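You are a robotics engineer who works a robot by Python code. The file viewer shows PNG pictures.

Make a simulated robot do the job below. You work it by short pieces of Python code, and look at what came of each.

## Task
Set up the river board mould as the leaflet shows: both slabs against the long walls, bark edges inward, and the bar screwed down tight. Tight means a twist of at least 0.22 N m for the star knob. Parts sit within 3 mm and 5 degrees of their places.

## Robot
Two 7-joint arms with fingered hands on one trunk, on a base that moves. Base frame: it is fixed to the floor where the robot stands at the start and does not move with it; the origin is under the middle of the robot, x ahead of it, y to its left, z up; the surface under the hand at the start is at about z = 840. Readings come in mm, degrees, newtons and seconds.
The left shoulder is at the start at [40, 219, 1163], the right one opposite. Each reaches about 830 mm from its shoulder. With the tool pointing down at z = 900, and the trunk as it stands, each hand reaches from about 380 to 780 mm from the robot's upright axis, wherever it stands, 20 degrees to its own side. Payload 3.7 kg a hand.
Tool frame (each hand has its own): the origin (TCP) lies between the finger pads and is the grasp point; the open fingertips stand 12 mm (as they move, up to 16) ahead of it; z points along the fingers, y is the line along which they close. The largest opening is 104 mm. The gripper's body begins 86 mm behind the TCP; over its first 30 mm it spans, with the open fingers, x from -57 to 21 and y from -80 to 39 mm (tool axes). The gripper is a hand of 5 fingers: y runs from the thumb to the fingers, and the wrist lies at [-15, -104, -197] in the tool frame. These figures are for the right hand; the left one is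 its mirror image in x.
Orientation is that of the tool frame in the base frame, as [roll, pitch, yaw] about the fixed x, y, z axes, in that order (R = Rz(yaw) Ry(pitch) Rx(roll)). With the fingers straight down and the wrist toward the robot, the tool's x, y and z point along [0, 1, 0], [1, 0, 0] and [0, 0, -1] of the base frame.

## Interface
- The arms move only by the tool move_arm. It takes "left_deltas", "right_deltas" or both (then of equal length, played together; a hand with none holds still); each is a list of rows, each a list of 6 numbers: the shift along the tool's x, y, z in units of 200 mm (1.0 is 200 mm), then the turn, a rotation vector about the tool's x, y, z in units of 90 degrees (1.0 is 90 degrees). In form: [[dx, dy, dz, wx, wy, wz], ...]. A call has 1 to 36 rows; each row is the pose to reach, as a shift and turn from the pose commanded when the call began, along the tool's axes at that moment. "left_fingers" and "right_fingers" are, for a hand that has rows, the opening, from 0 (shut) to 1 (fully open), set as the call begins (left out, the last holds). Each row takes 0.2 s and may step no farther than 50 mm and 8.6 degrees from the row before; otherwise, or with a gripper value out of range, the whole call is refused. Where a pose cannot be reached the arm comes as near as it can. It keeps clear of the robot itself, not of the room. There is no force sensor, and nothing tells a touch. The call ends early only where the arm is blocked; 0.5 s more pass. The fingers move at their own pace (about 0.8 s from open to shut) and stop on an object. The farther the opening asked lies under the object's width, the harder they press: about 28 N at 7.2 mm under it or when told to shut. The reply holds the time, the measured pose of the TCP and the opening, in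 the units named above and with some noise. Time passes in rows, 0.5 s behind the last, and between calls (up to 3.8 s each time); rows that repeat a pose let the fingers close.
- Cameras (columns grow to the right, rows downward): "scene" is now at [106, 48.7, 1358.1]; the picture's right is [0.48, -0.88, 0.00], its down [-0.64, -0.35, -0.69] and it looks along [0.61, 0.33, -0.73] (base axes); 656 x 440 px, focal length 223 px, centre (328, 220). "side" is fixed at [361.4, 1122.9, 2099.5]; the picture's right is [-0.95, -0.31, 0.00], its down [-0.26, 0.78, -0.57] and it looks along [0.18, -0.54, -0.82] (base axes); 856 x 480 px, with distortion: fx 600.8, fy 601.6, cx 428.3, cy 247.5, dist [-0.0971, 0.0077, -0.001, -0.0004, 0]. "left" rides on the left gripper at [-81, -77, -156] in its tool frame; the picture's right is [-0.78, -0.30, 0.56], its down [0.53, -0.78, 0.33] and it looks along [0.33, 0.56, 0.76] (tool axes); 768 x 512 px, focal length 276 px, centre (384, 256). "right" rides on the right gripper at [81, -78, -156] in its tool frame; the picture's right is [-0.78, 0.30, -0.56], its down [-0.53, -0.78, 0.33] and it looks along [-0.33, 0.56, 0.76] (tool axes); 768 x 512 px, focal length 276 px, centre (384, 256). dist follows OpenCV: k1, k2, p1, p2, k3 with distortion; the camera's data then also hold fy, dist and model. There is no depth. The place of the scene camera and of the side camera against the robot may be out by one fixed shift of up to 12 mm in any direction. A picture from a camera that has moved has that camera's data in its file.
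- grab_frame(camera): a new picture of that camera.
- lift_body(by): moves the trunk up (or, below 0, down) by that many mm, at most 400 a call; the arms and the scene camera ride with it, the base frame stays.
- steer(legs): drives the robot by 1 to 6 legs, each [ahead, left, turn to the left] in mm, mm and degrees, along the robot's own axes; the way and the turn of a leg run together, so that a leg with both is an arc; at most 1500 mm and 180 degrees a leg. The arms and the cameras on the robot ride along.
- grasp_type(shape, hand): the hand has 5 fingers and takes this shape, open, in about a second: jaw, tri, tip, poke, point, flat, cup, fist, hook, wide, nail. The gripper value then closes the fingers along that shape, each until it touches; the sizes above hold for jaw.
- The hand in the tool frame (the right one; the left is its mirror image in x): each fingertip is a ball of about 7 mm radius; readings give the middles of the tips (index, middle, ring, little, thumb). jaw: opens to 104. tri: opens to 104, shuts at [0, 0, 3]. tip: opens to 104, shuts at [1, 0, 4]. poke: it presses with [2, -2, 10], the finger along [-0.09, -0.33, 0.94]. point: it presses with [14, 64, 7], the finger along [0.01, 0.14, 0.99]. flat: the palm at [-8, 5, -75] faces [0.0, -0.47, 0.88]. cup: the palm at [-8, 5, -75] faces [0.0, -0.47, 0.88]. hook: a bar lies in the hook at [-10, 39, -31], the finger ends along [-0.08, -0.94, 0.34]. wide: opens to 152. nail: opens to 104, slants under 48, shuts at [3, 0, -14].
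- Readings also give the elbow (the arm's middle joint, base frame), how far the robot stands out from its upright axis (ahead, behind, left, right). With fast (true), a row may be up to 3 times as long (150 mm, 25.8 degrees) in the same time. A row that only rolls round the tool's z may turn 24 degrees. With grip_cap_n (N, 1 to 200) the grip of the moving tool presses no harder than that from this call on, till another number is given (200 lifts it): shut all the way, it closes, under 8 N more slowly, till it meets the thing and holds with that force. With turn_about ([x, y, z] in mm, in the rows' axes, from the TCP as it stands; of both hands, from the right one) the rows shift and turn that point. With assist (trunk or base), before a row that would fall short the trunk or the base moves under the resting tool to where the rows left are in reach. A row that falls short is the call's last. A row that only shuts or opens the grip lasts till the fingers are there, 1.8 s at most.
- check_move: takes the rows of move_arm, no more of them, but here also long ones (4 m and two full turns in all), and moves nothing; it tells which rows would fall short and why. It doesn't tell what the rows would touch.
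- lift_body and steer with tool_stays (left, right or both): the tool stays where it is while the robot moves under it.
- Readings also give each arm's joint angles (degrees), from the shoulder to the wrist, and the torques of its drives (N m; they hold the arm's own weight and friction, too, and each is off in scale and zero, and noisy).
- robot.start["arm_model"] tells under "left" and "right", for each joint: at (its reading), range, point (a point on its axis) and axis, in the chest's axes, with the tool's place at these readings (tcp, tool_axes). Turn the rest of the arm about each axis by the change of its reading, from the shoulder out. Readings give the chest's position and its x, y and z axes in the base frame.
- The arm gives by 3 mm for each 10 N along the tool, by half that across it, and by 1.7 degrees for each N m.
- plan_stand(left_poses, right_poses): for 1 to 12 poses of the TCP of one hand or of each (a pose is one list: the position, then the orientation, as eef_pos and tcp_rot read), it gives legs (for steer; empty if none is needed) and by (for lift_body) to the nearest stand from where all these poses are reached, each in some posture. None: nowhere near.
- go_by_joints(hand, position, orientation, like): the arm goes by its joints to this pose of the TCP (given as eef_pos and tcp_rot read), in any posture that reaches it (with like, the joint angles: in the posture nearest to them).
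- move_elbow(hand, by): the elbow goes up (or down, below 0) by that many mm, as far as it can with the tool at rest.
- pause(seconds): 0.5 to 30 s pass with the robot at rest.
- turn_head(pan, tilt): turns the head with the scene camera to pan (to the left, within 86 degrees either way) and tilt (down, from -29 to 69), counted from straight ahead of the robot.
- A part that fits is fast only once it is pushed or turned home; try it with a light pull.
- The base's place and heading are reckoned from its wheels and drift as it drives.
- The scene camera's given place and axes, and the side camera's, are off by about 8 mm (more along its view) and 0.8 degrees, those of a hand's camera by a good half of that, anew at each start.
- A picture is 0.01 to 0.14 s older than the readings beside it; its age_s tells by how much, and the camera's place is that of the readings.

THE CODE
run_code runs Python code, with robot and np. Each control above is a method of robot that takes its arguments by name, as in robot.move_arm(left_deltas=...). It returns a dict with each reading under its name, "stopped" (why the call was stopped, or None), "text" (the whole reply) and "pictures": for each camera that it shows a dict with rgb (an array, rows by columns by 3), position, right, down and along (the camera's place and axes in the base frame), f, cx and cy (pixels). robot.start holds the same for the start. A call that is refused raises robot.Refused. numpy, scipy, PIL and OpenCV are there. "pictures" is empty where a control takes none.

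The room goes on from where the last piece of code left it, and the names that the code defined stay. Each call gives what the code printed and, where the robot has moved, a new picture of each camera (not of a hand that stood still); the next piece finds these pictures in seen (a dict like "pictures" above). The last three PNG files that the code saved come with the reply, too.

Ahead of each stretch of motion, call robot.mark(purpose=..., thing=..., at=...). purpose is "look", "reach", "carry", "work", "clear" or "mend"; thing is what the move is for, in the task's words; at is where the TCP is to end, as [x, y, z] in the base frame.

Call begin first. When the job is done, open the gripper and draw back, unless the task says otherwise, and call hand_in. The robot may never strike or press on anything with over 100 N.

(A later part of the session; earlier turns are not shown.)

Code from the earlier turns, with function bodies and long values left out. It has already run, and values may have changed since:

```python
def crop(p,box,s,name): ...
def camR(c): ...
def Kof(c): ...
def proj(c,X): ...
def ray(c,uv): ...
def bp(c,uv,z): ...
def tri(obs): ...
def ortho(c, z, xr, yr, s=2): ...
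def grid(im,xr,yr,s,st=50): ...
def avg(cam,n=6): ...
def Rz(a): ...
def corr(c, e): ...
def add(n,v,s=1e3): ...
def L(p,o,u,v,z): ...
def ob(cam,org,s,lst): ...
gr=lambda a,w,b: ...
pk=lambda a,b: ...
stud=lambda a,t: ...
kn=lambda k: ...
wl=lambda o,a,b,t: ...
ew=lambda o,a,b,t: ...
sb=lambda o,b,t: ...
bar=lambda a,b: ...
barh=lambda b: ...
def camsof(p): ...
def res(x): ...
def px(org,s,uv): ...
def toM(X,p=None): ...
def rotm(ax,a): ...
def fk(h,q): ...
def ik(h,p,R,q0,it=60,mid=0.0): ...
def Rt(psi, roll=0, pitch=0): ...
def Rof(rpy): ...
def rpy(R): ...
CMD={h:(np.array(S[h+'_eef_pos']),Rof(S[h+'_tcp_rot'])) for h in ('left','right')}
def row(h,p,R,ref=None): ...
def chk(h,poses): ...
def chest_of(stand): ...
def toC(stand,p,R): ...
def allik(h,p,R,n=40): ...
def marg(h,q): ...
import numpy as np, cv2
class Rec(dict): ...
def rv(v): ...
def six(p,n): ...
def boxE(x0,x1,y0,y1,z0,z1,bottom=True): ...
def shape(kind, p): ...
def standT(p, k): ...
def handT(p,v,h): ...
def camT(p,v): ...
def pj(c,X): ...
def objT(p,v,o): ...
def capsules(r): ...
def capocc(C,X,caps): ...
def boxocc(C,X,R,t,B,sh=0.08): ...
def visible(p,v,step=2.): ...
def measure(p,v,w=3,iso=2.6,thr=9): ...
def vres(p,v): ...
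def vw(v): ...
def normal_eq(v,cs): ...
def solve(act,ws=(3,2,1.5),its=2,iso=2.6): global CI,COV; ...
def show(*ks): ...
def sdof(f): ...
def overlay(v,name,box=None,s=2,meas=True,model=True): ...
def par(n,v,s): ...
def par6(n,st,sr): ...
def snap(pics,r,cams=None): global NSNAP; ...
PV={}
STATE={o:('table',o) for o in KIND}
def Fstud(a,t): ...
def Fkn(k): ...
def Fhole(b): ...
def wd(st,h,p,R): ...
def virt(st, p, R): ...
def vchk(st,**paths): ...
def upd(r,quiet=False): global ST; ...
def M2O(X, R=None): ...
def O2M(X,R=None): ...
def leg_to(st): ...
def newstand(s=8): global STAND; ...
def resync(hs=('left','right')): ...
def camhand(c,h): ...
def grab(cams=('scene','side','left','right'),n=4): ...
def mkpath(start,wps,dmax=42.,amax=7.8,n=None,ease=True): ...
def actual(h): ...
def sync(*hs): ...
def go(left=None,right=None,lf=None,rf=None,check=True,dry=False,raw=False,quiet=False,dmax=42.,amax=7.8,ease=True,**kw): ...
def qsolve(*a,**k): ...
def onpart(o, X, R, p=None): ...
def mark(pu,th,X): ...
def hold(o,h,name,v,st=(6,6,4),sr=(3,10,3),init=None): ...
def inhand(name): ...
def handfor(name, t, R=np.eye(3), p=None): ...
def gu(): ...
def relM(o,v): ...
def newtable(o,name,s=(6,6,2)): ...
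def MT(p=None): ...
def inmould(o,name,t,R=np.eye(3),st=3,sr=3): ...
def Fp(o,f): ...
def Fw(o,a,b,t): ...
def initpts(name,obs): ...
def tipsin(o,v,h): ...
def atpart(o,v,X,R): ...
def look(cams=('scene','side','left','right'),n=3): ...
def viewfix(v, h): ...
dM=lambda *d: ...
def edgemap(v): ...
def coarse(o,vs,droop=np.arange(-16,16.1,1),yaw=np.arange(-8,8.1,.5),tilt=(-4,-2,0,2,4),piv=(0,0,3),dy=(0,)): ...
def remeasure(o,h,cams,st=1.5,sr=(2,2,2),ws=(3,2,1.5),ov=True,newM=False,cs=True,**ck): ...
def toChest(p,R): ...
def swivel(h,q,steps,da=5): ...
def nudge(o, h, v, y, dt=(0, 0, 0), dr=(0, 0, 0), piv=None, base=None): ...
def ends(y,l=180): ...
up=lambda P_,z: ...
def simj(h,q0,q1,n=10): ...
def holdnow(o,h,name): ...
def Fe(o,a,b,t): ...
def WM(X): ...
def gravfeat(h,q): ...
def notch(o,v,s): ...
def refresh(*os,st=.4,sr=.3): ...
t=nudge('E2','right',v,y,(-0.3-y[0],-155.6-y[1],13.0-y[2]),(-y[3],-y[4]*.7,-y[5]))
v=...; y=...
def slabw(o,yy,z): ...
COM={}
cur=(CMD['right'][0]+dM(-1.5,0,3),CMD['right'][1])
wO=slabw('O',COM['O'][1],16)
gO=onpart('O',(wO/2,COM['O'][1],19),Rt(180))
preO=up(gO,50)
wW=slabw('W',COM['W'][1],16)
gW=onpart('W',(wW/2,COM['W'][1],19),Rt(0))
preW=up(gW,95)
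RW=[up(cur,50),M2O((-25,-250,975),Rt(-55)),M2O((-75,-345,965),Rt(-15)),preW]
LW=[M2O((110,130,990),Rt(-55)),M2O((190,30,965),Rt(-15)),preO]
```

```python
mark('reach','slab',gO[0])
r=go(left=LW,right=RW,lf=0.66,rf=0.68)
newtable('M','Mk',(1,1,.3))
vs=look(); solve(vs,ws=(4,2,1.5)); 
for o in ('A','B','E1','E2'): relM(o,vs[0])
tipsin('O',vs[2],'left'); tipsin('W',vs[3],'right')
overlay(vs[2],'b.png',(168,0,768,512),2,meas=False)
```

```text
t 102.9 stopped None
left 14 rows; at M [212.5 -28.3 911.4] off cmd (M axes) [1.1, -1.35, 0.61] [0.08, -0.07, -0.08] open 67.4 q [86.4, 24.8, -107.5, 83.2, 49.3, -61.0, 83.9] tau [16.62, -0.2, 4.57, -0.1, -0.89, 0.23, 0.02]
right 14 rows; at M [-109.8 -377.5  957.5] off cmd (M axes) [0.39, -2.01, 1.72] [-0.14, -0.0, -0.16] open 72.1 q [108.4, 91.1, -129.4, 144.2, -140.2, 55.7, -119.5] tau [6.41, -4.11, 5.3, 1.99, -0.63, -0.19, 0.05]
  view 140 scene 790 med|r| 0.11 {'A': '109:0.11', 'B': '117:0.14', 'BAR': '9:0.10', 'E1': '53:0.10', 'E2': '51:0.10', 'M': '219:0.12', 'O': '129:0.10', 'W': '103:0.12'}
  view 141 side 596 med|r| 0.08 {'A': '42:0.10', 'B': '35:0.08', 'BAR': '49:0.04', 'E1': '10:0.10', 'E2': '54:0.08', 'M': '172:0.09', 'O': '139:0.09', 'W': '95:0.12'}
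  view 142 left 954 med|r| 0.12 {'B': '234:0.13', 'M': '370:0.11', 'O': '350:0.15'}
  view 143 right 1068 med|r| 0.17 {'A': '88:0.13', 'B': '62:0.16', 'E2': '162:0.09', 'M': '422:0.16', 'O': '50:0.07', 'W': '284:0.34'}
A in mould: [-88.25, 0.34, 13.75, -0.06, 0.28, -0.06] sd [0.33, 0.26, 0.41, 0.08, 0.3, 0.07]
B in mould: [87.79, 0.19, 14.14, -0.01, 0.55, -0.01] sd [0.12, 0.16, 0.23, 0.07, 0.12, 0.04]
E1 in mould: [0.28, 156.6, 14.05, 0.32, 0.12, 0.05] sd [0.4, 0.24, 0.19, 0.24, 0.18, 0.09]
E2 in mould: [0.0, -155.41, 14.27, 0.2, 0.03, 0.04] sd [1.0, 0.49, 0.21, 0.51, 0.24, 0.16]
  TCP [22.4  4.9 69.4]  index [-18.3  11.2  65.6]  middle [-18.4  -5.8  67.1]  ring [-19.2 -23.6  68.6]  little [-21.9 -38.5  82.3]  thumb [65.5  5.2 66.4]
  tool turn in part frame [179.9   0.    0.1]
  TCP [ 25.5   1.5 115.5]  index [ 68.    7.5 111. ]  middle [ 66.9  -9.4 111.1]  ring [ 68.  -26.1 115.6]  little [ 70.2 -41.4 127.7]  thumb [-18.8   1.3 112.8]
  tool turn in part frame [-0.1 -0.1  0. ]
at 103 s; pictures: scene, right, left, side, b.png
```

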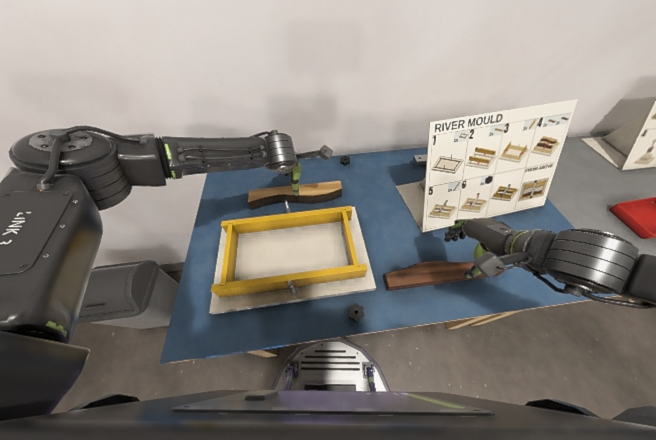

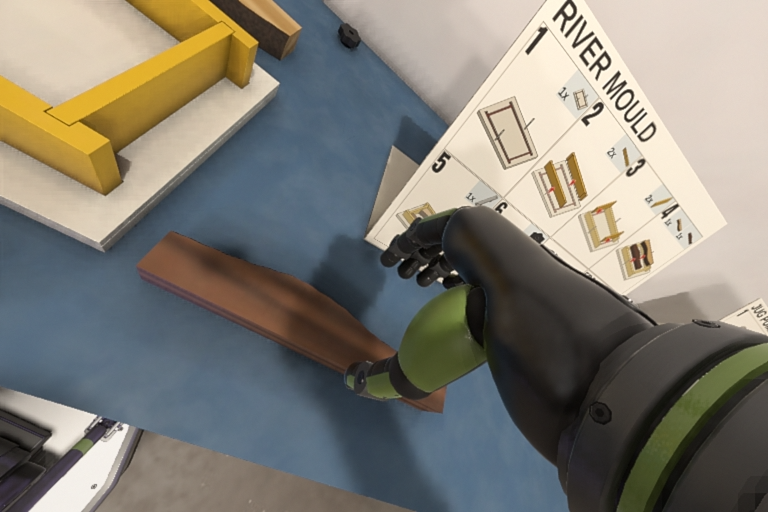

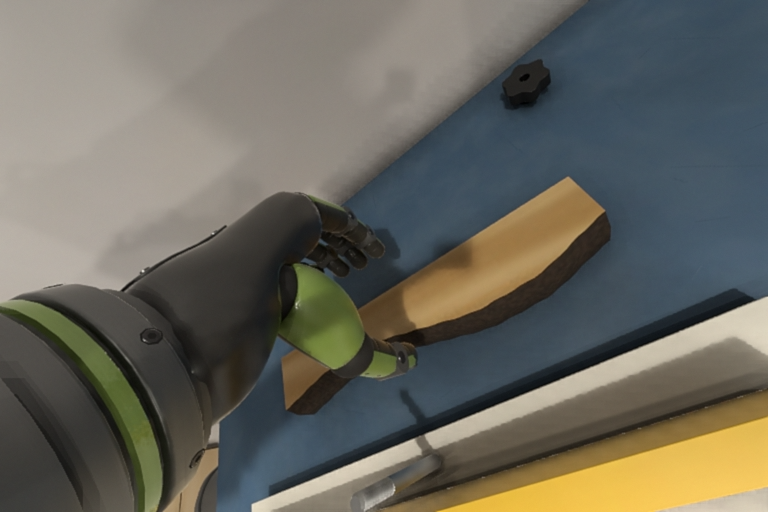

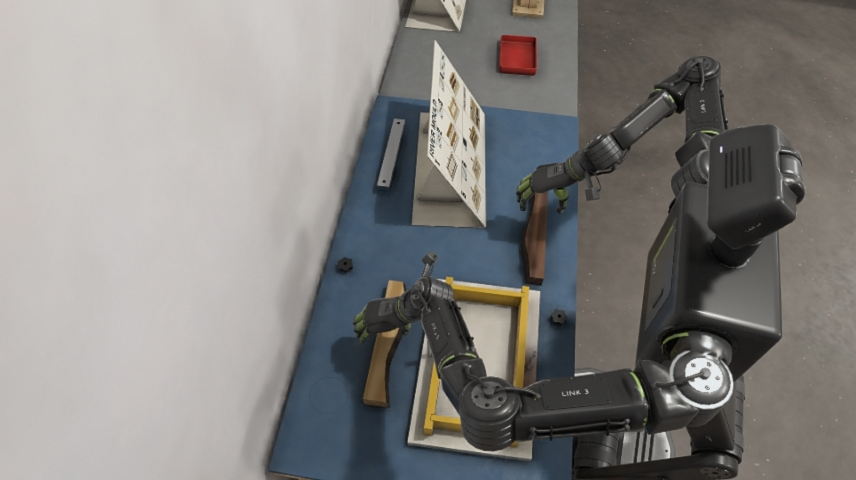

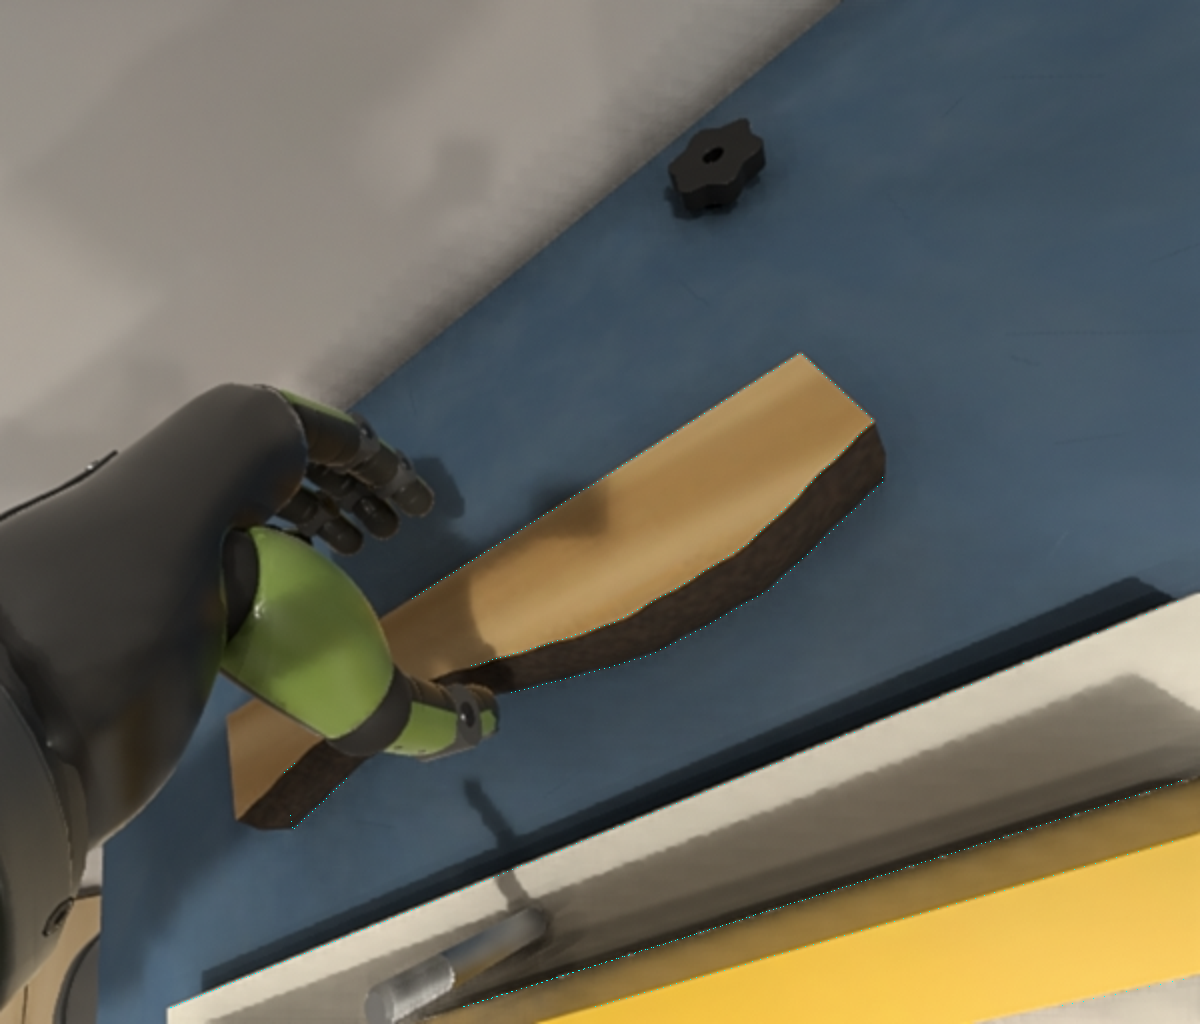

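```python
vs[2]['pts']=[(np.array([168+713/2,154/2]),Fkn('K2'),.6)]; qsolve([vs[2]],ws=(1.5,))
sync('left'); gO=viewfix(vs[2],'left')(onpart('O',(wO/2,COM['O'][1],18.5),Rt(180)))
r=go(left=[gO],dmax=25)
r=go(left=[gO,gO,gO],raw=True,lf=(wO-7)/104); print(r['left_fingertips'])
holdnow('O','left','gO0')
mark('carry','slab',M2O((38-wO/2,-3.6,PV['zt']+PV['bh']+18.5)))
r=go(left=[up(gO,45),(gO[0]+dM(-22,8,105),gO[1])],dmax=28); print(r['left_fingertips'])
v,y=remeasure('O','left',('scene','side','left','right'),droop=np.arange(-8,8.1,1),yaw=np.arange(-8,8.1,1),tilt=np.arange(-9,9.1,3),ws=(4,3,2,1.5),st=2,sr=3)
```

```text
t 104.2 stopped None
left 4 rows; at M [212.2 -26.5 859.1] off cmd (M axes) [0.02, 0.52, -1.31] [-0.03, 0.13, -0.07] open 67.4 q [80.4, 23.1, -108.2, 78.2, 44.4, -57.0, 85.5] tau [15.83, -0.58, 4.2, -0.13, -0.92, 0.23, 0.0]
t 105.9 stopped None
left 3 rows; at M [212.8 -26.1 860.6] off cmd (M axes) [0.64, 0.97, 0.19] [0.04, 0.12, -0.1] open 41.9 q [80.4, 23.1, -108.1, 78.2, 44.4, -57.0, 85.4] tau [16.05, -0.87, 4.21, 0.28, -0.75, 0.14, 0.01]
[[-5.5, 29.1, 4.9], [11.0, 29.3, 3.8], [27.5, 29.2, 0.2], [41.5, 28.4, -11.4], [-0.3, -28.8, 3.5]]
t 107.6 stopped None
left 6 rows; at M [190.1 -19.2 965.4] off cmd (M axes) [-0.04, -0.14, -0.07] [-0.05, 0.15, -0.03] open 40.8 q [92.3, 29.7, -105.3, 93.4, 52.9, -67.4, 83.8] tau [17.08, -0.24, 5.85, -0.56, -1.24, 0.26, 0.01]
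[[-5.5, 29.1, 4.9], [11.0, 29.3, 3.8], [27.7, 28.1, 1.4], [41.5, 28.4, -11.4], [0.5, -29.5, 3.3]]
  coarse: droop 1.0 yaw -3.0 tilt 0.0 dy 0
  view 144 scene 792 med|r| 0.10 {'A': '115:0.12', 'B': '116:0.15', 'BAR': '8:0.06', 'E1': '53:0.09', 'E2': '52:0.11', 'M': '218:0.11', 'O': '123:0.07', 'W': '107:0.12'}
  view 145 side 584 med|r| 0.09 {'A': '46:0.10', 'B': '41:0.08', 'BAR': '49:0.04', 'E1': '12:0.12', 'E2': '37:0.07', 'M': '165:0.08', 'O': '141:0.11', 'W': '93:0.12'}
  view 146 left 760 med|r| 0.12 {'B': '158:0.18', 'E2': '16:0.08', 'M': '233:0.07', 'O': '353:0.18'}
  view 147 right 1023 med|r| 0.16 {'A': '88:0.13', 'B': '65:0.14', 'E2': '161:0.10', 'M': '422:0.15', 'W': '287:0.32'}
O in mould: [214.29, -15.01, 104.54, 0.94, -0.34, 1.26] sd [0.13, 0.18, 0.27, 0.1, 0.12, 0.06]
  TCP [24.1  2.7 19.6]  index [-4.8  9.3 14.6]  middle [-5.5 -7.2 15.4]  ring [ -4.9 -24.   17.5]  little [ -5.8 -37.9  30.1]  thumb [53.6  1.3 16.4]
  tool turn in part frame [178.   -0.9   0.3]
at 108 s; pictures: scene, left, side, b.png
```

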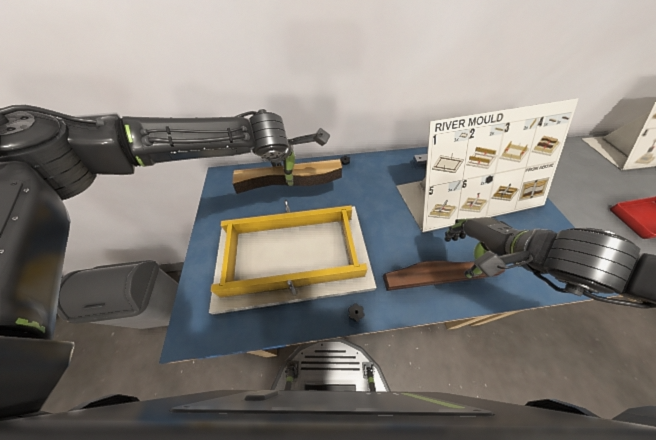

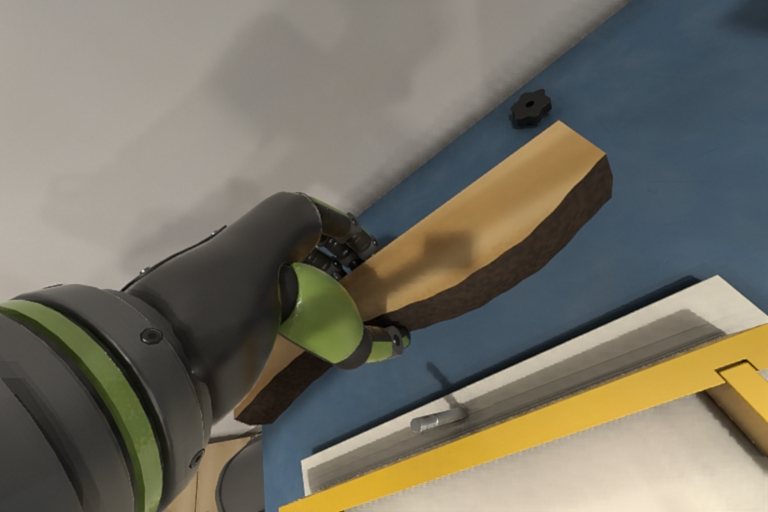

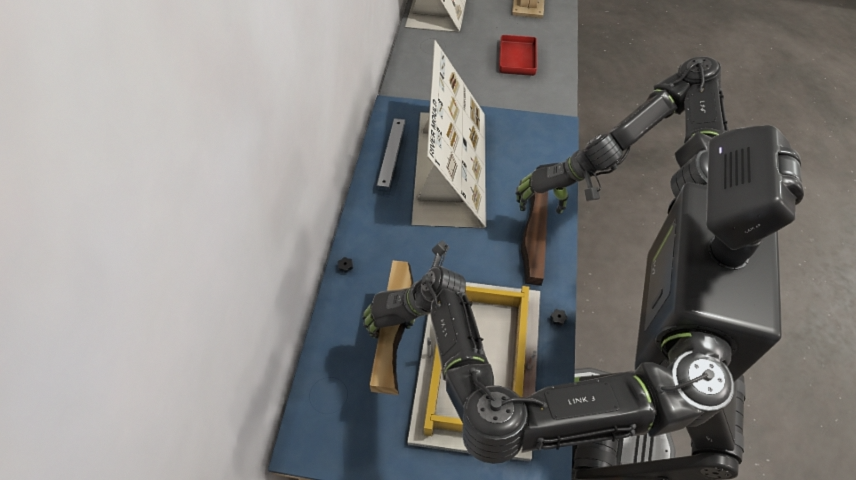

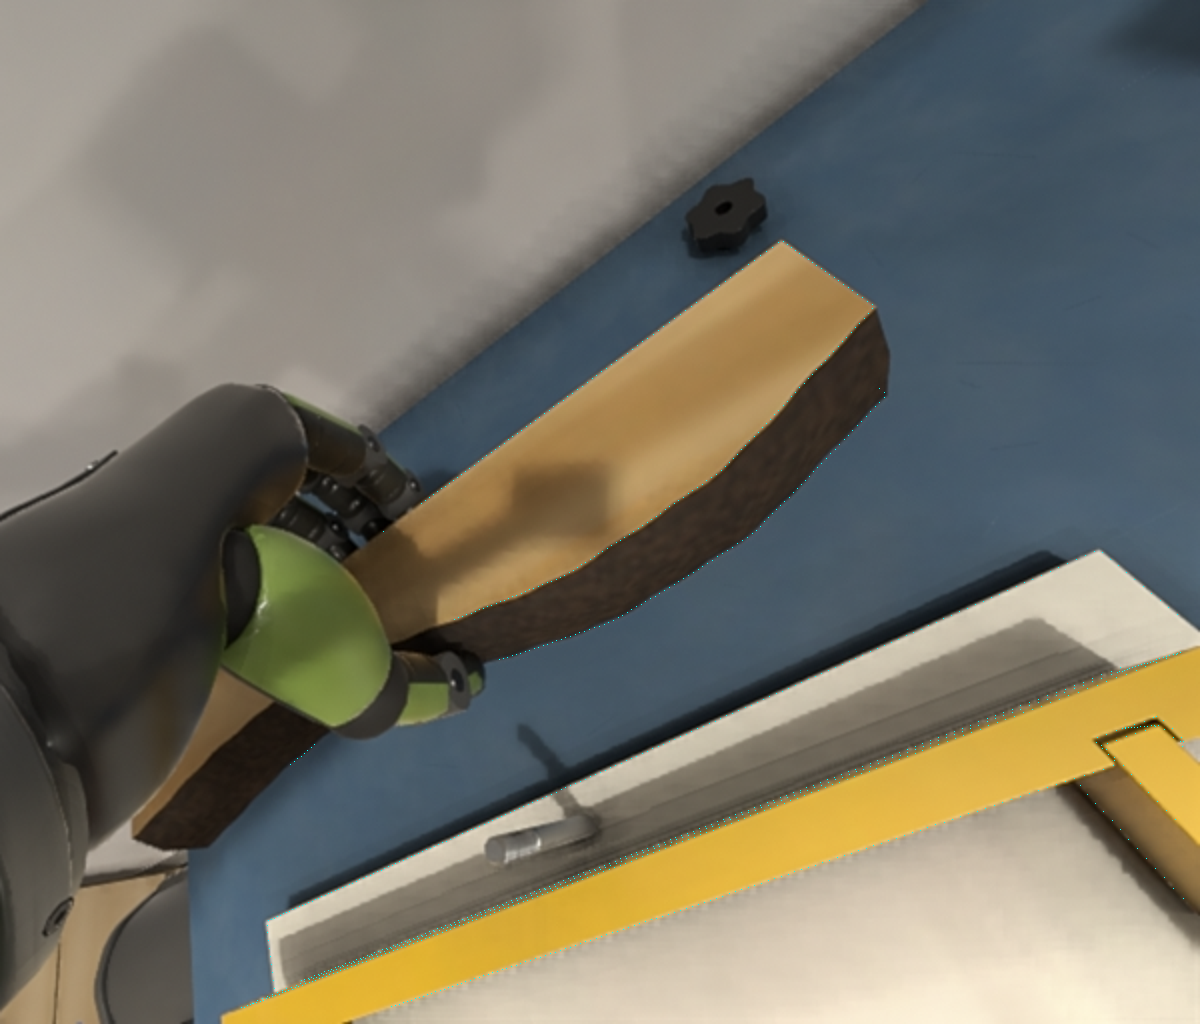

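```python
nm=STATE['O'][2]; sync('left')
wps=[handfor(nm,(185,-10,124),Rz(180.7)),handfor(nm,(95,-2,122),Rz(180)),handfor(nm,(45,0.4,98),Rz(180)),handfor(nm,(38,0.4,76),Rz(180))]
r=go(left=wps,dmax=34); print(r['left_fingertips'])
v,y=remeasure('O','left',('scene','side','left','right'),droop=np.arange(-4,4.1,1),yaw=np.arange(-3,3.1,1),tilt=np.arange(-4,4.1,2),ws=(3,2,1.5),st=1.5,sr=2)
e1=relM('E1',v); e2=relM('E2',v)
```

```text
t 109.6 stopped None
left 8 rows; at M [ 14.6  -1.2 936.1] off cmd (M axes) [0.68, 1.16, -1.29] [0.09, -0.0, -0.0] open 40.4 q [88.2, 36.5, -110.2, 130.2, 38.6, -84.6, 109.5] tau [13.23, -0.71, 4.6, 1.05, -1.3, 0.0, 0.01]
[[-5.5, 29.1, 4.9], [11.1, 28.4, 4.7], [27.7, 28.1, 1.4], [42.9, 26.2, -11.9], [-0.2, -29.7, 2.8]]
  coarse: droop 0.0 yaw 0.0 tilt -2.0 dy 0
  view 148 scene 467 med|r| 0.10 {'A': '117:0.09', 'B': '11:0.13', 'BAR': '9:0.10', 'E1': '17:0.12', 'E2': '35:0.10', 'M': '133:0.09', 'O': '38:0.09', 'W': '107:0.13'}
  view 149 side 519 med|r| 0.09 {'B': '92:0.07', 'BAR': '49:0.04', 'E1': '15:0.09', 'E2': '38:0.08', 'M': '164:0.09', 'O': '97:0.16', 'W': '64:0.12'}
  view 150 left 1124 med|r| 0.17 {'A': '268:0.24', 'B': '197:0.12', 'E1': '30:0.07', 'E2': '121:0.21', 'M': '165:0.09', 'O': '343:0.20'}
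  view 151 right 1029 med|r| 0.16 {'A': '89:0.13', 'B': '63:0.15', 'E2': '161:0.10', 'M': '404:0.15', 'O': '31:0.20', 'W': '281:0.30'}
O in mould: [38.32, 1.56, 74.44, 0.12, -0.45, 0.41] sd [0.16, 0.12, 0.32, 0.17, 0.12, 0.09]
  TCP [23.8  2.8 20. ]  index [-5.   9.6 14.8]  middle [-5.  -7.  14.7]  ring [ -5.4 -23.7  17.8]  little [ -4.4 -39.1  30.9]  thumb [53.5  1.7 17.6]
  tool turn in part frame [177.5  -0.9   0.8]
E1 in mould: [0.25, 156.65, 14.08, 0.33, 0.21, 0.01] sd [0.39, 0.23, 0.15, 0.23, 0.14, 0.07]
E2 in mould: [-0.44, -154.99, 14.27, 0.68, 0.01, 0.04] sd [0.15, 0.37, 0.1, 0.38, 0.08, 0.04]
at 110 s; pictures: scene, left, side, b.png
```

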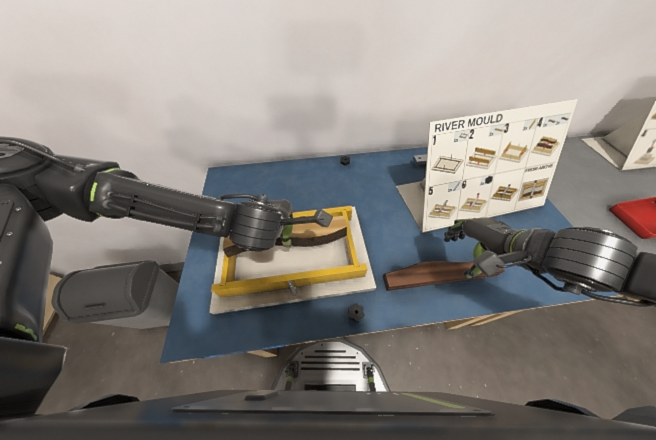

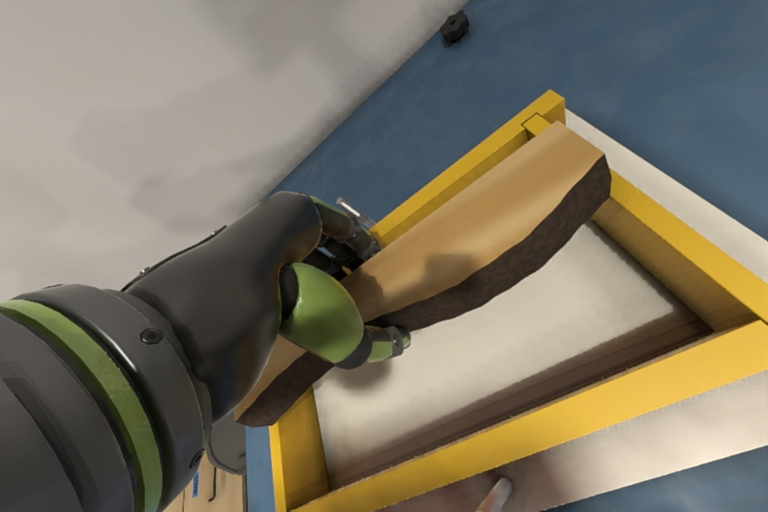

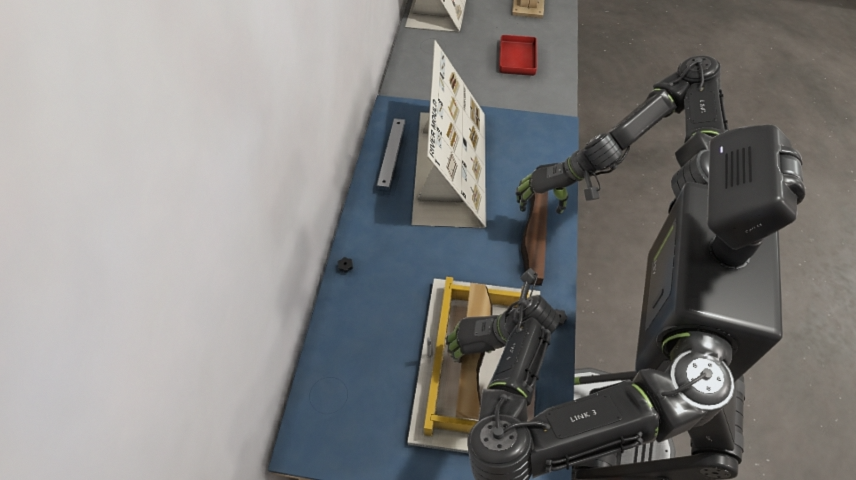

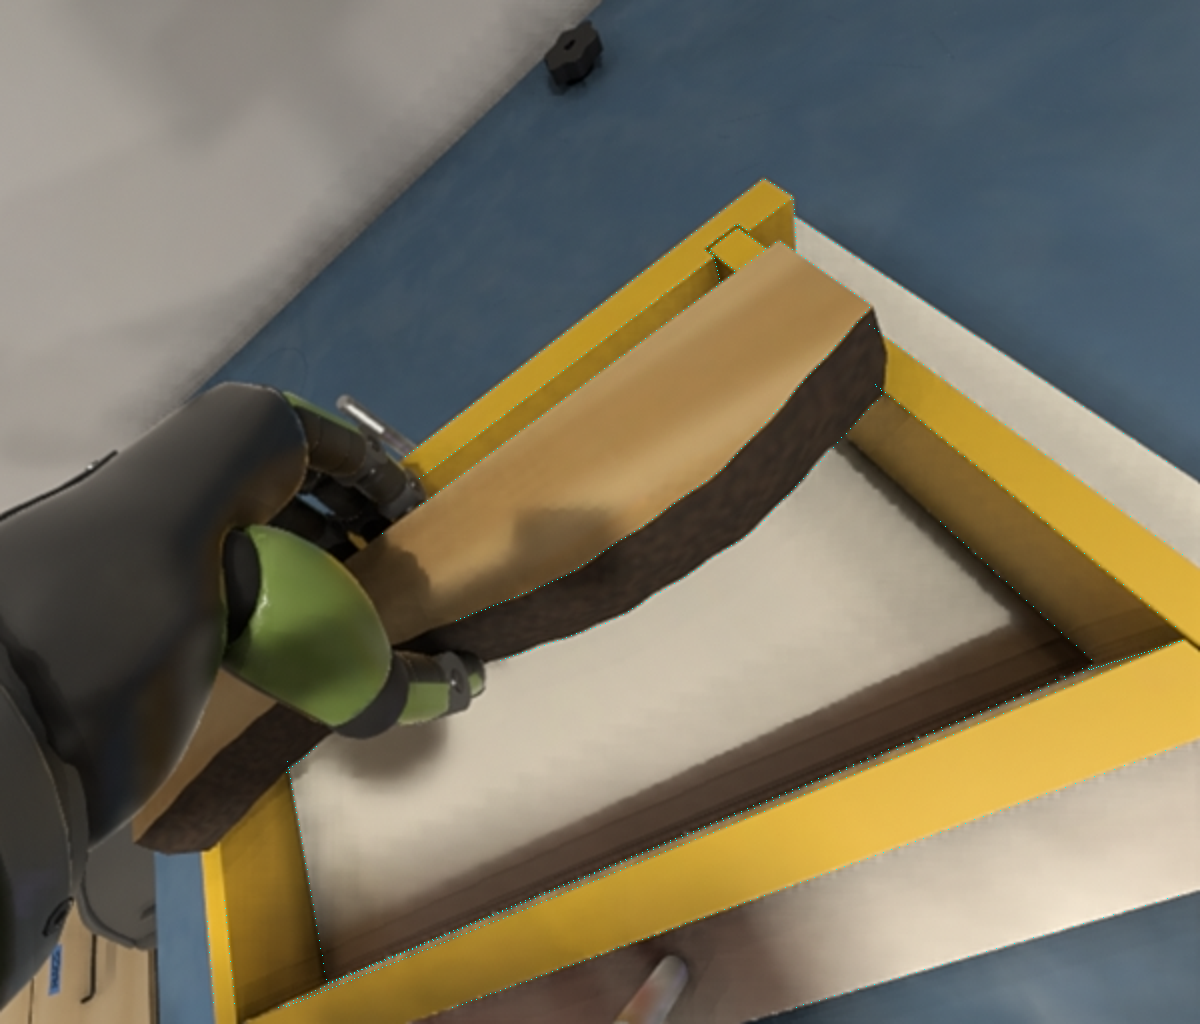

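```python
t=nudge('O','left',v,y,(0,0.35-y[1],-0.5),(-y[3],-y[4],-y[5]))
r=go(left=[t,up(t,-2.5),up(t,-6),up(t,-11)],raw=True)
v,y=remeasure('O','left',('scene','side','left','right'),droop=np.arange(-3,3.1,1),yaw=np.arange(-1,1.1,1),tilt=np.arange(-2,2.1,1),ws=(3,2,1.5),ov=False)
if y[2]<66 and abs(y[3])<1:
    t=nudge('O','left',v,y,(3,0.35-y[1],PV['bh']-0.5-y[2]),(-y[3],-y[4],-y[5]))
    r=go(left=[t],dmax=14); print(r['left_fingertips'])
    v,y=remeasure('O','left',('scene','side','left','right'),droop=np.arange(-2,2.1,1),yaw=np.arange(-1,1.1,1),tilt=np.arange(-2,2.1,1),ws=(3,2,1.5))
```

```text
t 110.8 stopped None
left 4 rows; at M [ 13.7  -3.6 925.6] off cmd (M axes) [-0.35, -0.34, -0.45] [-0.22, -0.24, -0.08] open 40.4 q [87.9, 36.1, -112.0, 129.2, 37.2, -82.6, 110.3] tau [12.59, -0.51, 4.75, 1.1, -1.4, -0.04, 0.0]
  coarse: droop -2.0 yaw 0.0 tilt 0.0 dy 0
  view 152 scene 466 med|r| 0.12 {'A': '115:0.11', 'B': '13:0.07', 'BAR': '9:0.11', 'E1': '16:0.12', 'E2': '35:0.10', 'M': '131:0.10', 'O': '39:0.14', 'W': '108:0.13'}
  view 153 side 515 med|r| 0.08 {'B': '92:0.07', 'BAR': '49:0.04', 'E1': '19:0.10', 'E2': '39:0.08', 'M': '164:0.09', 'O': '84:0.13', 'W': '68:0.13'}
  view 154 left 827 med|r| 0.14 {'A': '15:0.06', 'B': '195:0.11', 'E1': '25:0.09', 'E2': '125:0.17', 'M': '110:0.14', 'O': '357:0.18'}
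  view 155 right 1021 med|r| 0.16 {'A': '88:0.13', 'B': '59:0.13', 'E2': '139:0.11', 'M': '404:0.13', 'O': '51:0.16', 'W': '280:0.28'}
O in mould: [39.0, -1.64, 64.0, -2.27, -0.25, -0.11] sd [0.16, 0.11, 0.26, 0.12, 0.12, 0.08]
  TCP [23.9  2.7 20.1]  index [-4.8  9.3 14.6]  middle [-4.8 -7.3 15.1]  ring [ -5.3 -23.8  18.7]  little [ -4.2 -38.8  32.3]  thumb [53.7  1.6 17.7]
  tool turn in part frame [177.6   1.    0.8]
at 111 s; pictures: scene, left, side
```

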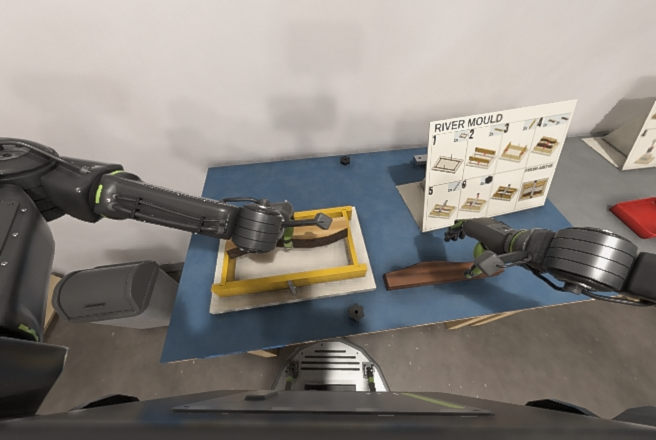

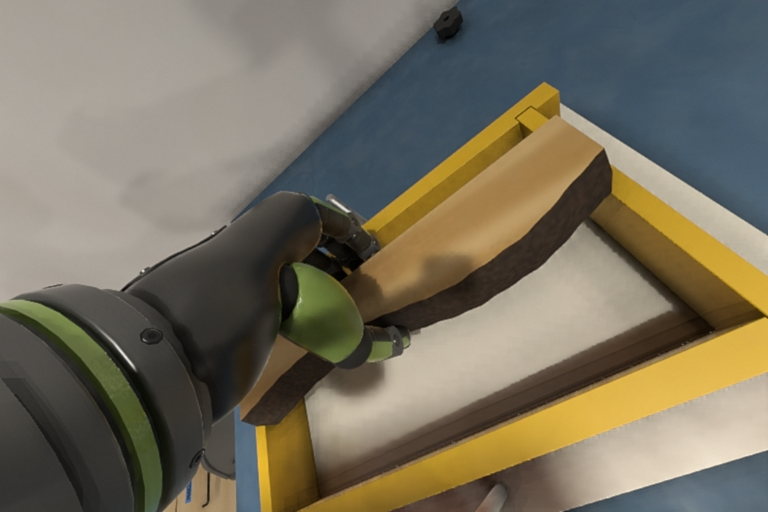

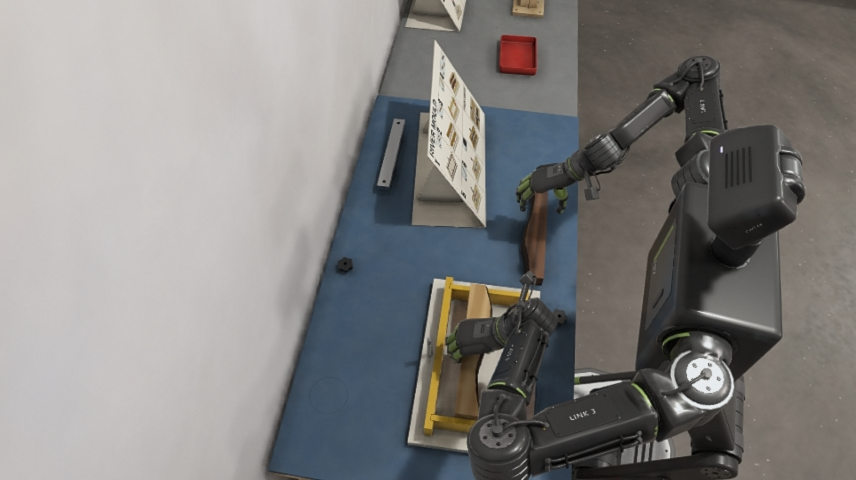

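```python
t1=nudge('O','left',v,y,(0,1.8,0),(0,0,0.1)); t2=nudge('O','left',v,y,(0,2.0,-3),(2.2,0,0.1))
r=go(left=[t1,t1,nudge('O','left',v,y,(0,2.0,-1),(1.1,0,0.1)),t2],raw=True)
v,y=remeasure('O','left',('scene','side','left','right'),droop=np.arange(-3,3.1,.5),yaw=np.arange(-1,1.1,1),tilt=np.arange(-2,2.1,1),ws=(3,2,1.5),ov=False)
print([y[2]+s*149*np.sin(np.radians(y[3])) for s in (1,-1)])
```

```text
t 112.0 stopped None
left 4 rows; at M [ 13.5  -0.9 921.7] off cmd (M axes) [-0.52, 1.16, -1.28] [-0.04, 0.07, 0.23] open 40.4 q [87.8, 34.6, -112.2, 128.2, 38.4, -84.4, 109.7] tau [12.88, -0.67, 4.9, 1.54, -1.18, -0.21, 0.08]
  coarse: droop 1.0 yaw 0.0 tilt 0.0 dy 0
  view 156 scene 482 med|r| 0.11 {'A': '116:0.12', 'B': '21:0.10', 'BAR': '9:0.10', 'E1': '18:0.09', 'E2': '42:0.09', 'M': '133:0.12', 'O': '36:0.11', 'W': '107:0.14'}
  view 157 side 494 med|r| 0.08 {'B': '92:0.08', 'BAR': '49:0.04', 'E1': '13:0.27', 'E2': '44:0.08', 'M': '166:0.08', 'O': '62:0.13', 'W': '68:0.12'}
  view 158 left 1293 med|r| 0.17 {'A': '352:0.28', 'B': '220:0.10', 'E1': '23:0.10', 'E2': '167:0.14', 'M': '179:0.14', 'O': '352:0.24'}
  view 159 right 1047 med|r| 0.16 {'A': '89:0.13', 'B': '60:0.16', 'E2': '156:0.08', 'M': '405:0.16', 'O': '54:0.09', 'W': '283:0.30'}
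O in mould: [38.74, 1.76, 59.71, 1.21, 0.12, 0.18] sd [0.14, 0.12, 0.28, 0.11, 0.11, 0.06]
  TCP [24.   2.7 20.1]  index [-4.8  9.4 14.9]  middle [-4.8 -7.2 15. ]  ring [ -5.2 -23.8  18.3]  little [ -4.1 -39.1  31.5]  thumb [53.7  1.7 17.7]
  tool turn in part frame [177.6  -0.2   0.7]
[np.float64(62.85758534059294), np.float64(56.56370886175848)]
at 112 s; pictures: scene, left, side
```

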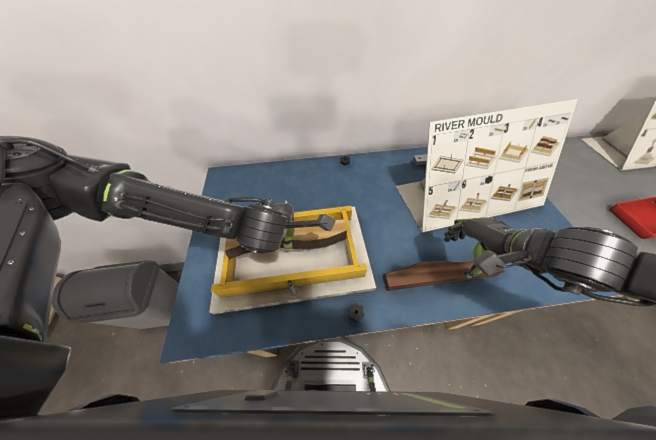

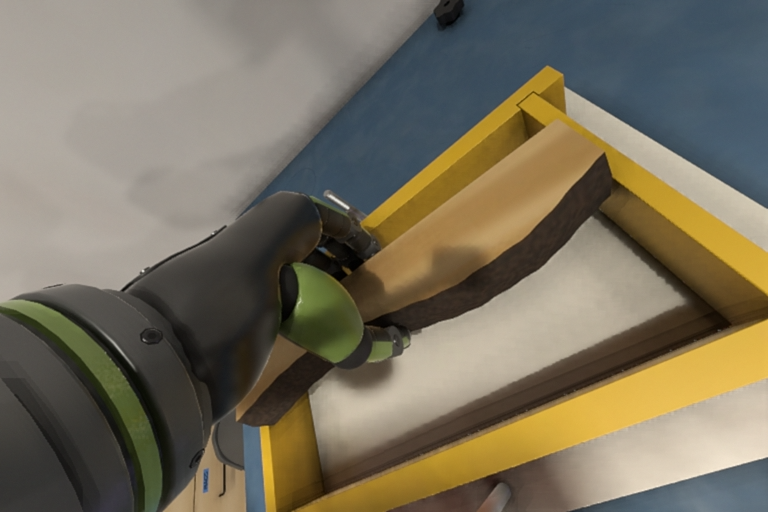

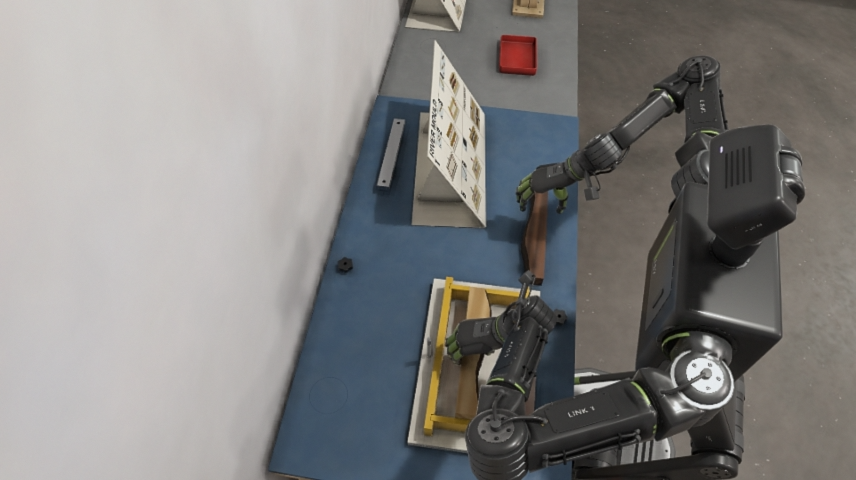

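```python
import inspect
print(PV['bh'],CMD['left'][0],actual('left')[0])
P1=nudge('O','left',v,y,(2.0,0.35-y[1],-12),(-y[3],-y[4],-y[5]))
P2=nudge('O','left',v,y,(2.5,0.35-y[1],PV['bh']-0.3-y[2]),(-y[3],-y[4],-y[5]))
mark('carry','oak slab',P2[0])
r=go(left=[P1,P2],dmax=12)
v,y=remeasure('O','left',('scene','side','left','right'))
print(ends(y,149))
```

```text
21.369435685301557 [444.3 578.4 923. ] [443.6 579.4 921.7]
t 113.3 stopped None
left 5 rows; at M [ 16.9  -1.8 883.8] off cmd (M axes) [0.38, 1.15, -0.55] [0.12, -0.14, 0.27] open 40.4 q [82.3, 34.1, -114.4, 124.6, 31.3, -81.7, 111.2] tau [13.0, -0.17, 4.4, 2.17, -1.22, -0.11, 0.03]
  coarse: droop 0.0 yaw -0.5 tilt 0 dy 0
  view 160 scene 483 med|r| 0.11 {'A': '108:0.10', 'B': '52:0.16', 'BAR': '9:0.09', 'E1': '9:0.10', 'E2': '45:0.08', 'M': '131:0.10', 'O': '22:0.06', 'W': '107:0.15'}
  view 161 side 558 med|r| 0.09 {'B': '92:0.08', 'BAR': '49:0.04', 'E1': '17:0.10', 'E2': '57:0.08', 'M': '165:0.08', 'O': '92:0.23', 'W': '86:0.13'}
  view 162 left 1330 med|r| 0.18 {'A': '290:0.26', 'B': '232:0.13', 'E2': '226:0.08', 'M': '226:0.14', 'O': '356:0.30'}
  view 163 right 1043 med|r| 0.15 {'A': '90:0.14', 'B': '65:0.14', 'E2': '156:0.07', 'M': '403:0.12', 'O': '47:0.18', 'W': '282:0.28'}
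O in mould: [41.16, 1.01, 21.74, 0.08, -0.24, 0.18] sd [0.16, 0.14, 0.37, 0.17, 0.13, 0.09]
  TCP [24.   3.8 19.9]  index [-4.8 10.5 14.6]  middle [-4.8 -6.1 14.8]  ring [ -5.2 -22.7  18.1]  little [ -4.2 -38.   31.4]  thumb [53.7  2.7 17.6]
  tool turn in part frame [177.6  -0.1   0.9]
[[40.7, 150.0, 0.6], [41.6, -148.0, 0.2]]
at 113 s; pictures: scene, left, side, b.png
```

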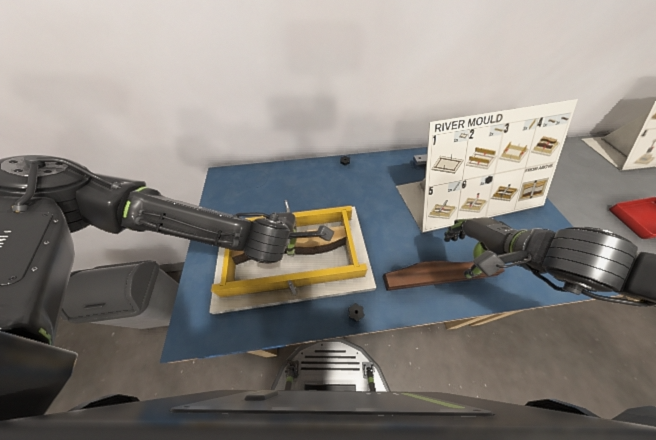

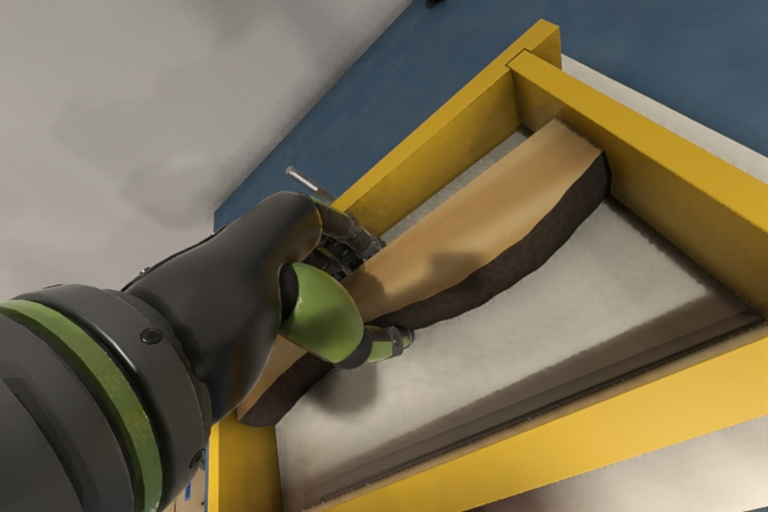

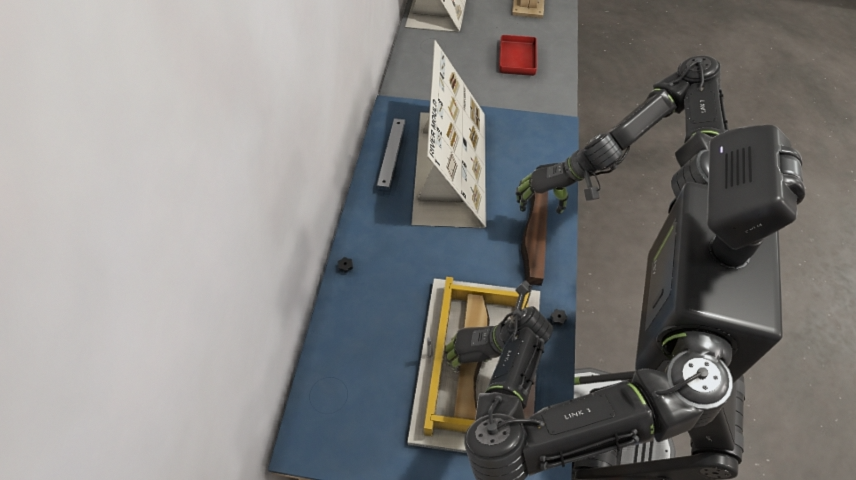

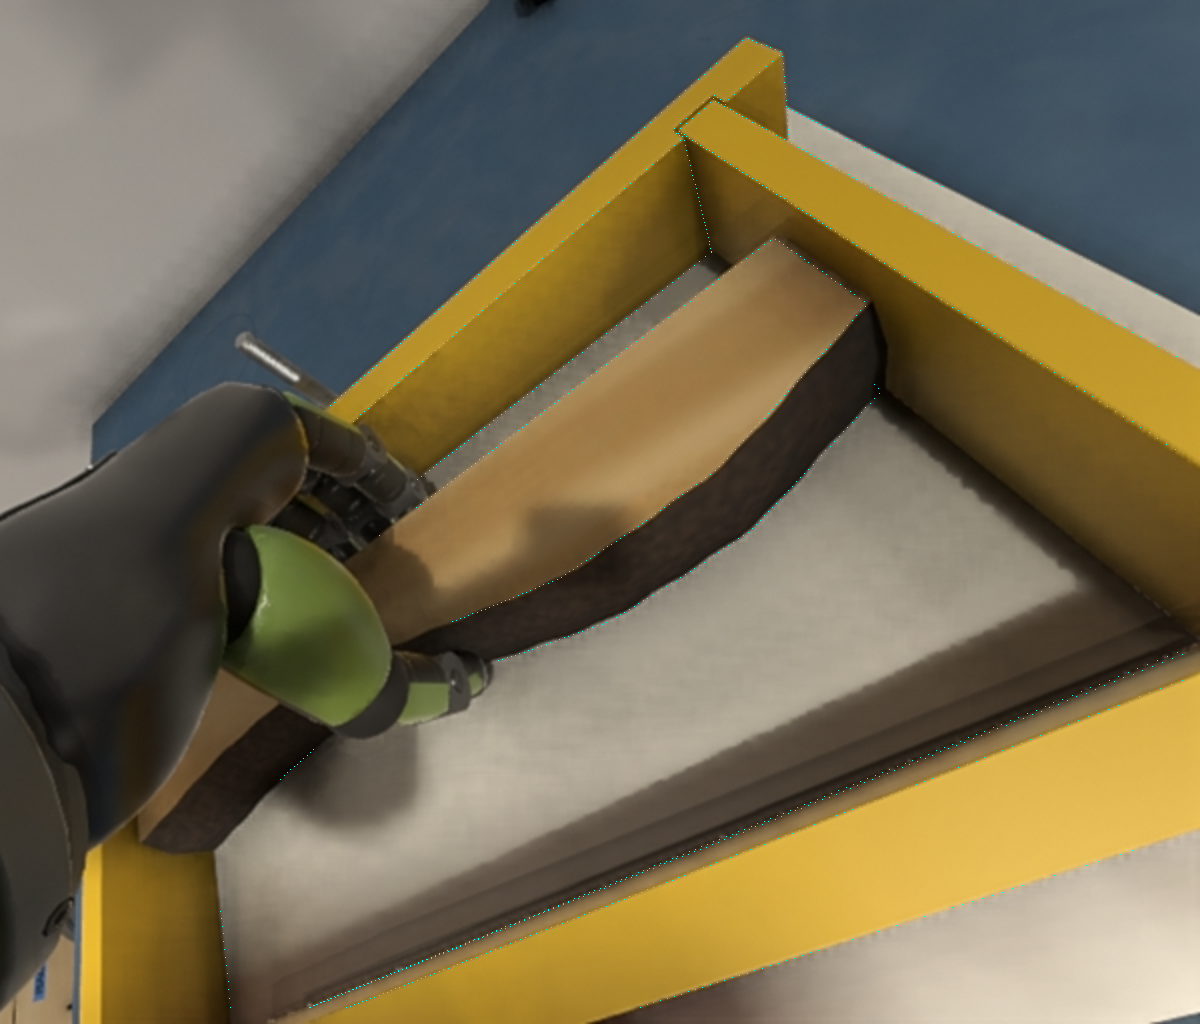

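```python
inmould('O','Om0_',(y[0],y[1],PV['bh']),Rz(180+y[5]),st=1,sr=.5)
X,Q=CMD['left']
P1=(X+dM(-0.5,0,0),Q); P2=(X+dM(-1,0,14),Q); P3=(X+dM(-2,0,33),Q)
mark('clear','oak slab',P3[0])
r=go(left=[P1,P2,P3],lf=0.53,raw=True)
zt=PV['zt']
Rp=Rt(-8,0,-5)
P4=M2O((-14,-8,zt+76),Rt(-5,0,-2)); P5=M2O((-38,-10,zt+62),Rp)
mark('reach','oak slab',P5[0])
r=go(left=[P4,P5],lf=0.02,dmax=16)
vs=look(); solve(vs); v=vs[2]; y=relM('O',v); tipsin('M',v,'left')
crop(v['rgb'] if 'rgb' in v else seen['left'],(168,100,668,450),2.2,'b.png')
```

```text
t 115.0 stopped None
left 3 rows; at M [ 16.5  -1.8 917.6] off cmd (M axes) [1.9, 1.21, 0.21] [0.05, -0.26, 0.29] open 55.3 q [86.8, 35.2, -112.4, 128.3, 36.5, -83.6, 110.4] tau [11.71, 0.2, 4.04, 0.95, -0.92, -0.03, -0.02]
t 116.5 stopped None
left 5 rows; at M [-37.6  -8.8 903.7] off cmd (M axes) [0.36, 1.17, -0.25] [-0.15, 0.1, 0.23] open 13.0 q [81.4, 31.3, -118.2, 136.7, 22.0, -92.2, 117.3] tau [10.36, 0.38, 3.11, 2.45, -1.1, -0.1, 0.01]
  view 164 scene 451 med|r| 0.11 {'A': '8:0.09', 'B': '111:0.12', 'BAR': '8:0.12', 'E2': '43:0.09', 'M': '104:0.10', 'O': '70:0.10', 'W': '107:0.13'}
  view 165 side 689 med|r| 0.08 {'A': '18:0.10', 'B': '92:0.07', 'BAR': '49:0.04', 'E1': '17:0.07', 'E2': '64:0.08', 'M': '175:0.08', 'O': '175:0.12', 'W': '99:0.13'}
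  view 166 left 1774 med|r| 0.19 {'A': '455:0.19', 'B': '176:0.16', 'E2': '240:0.12', 'M': '656:0.29', 'O': '247:0.14'}
  view 167 right 1039 med|r| 0.16 {'A': '88:0.15', 'B': '64:0.13', 'E2': '155:0.08', 'M': '402:0.13', 'O': '49:0.17', 'W': '281:0.30'}
O in mould: [40.56, 0.22, 21.83, 0.07, -0.11, 0.39] sd [0.15, 0.22, 0.28, 0.12, 0.13, 0.09]
  TCP [-38.   -9.4  61.6]  index [-27.5 -16.1  57. ]  middle [-21.2   0.5  59.7]  ring [-19.6  16.3  61.5]  little [-16.3  29.9  74.4]  thumb [-54.7  -7.9  57.2]
  tool turn in part frame [-7.8 -0.1 -4.8]
at 117 s; pictures: scene, left, side, b.png
```

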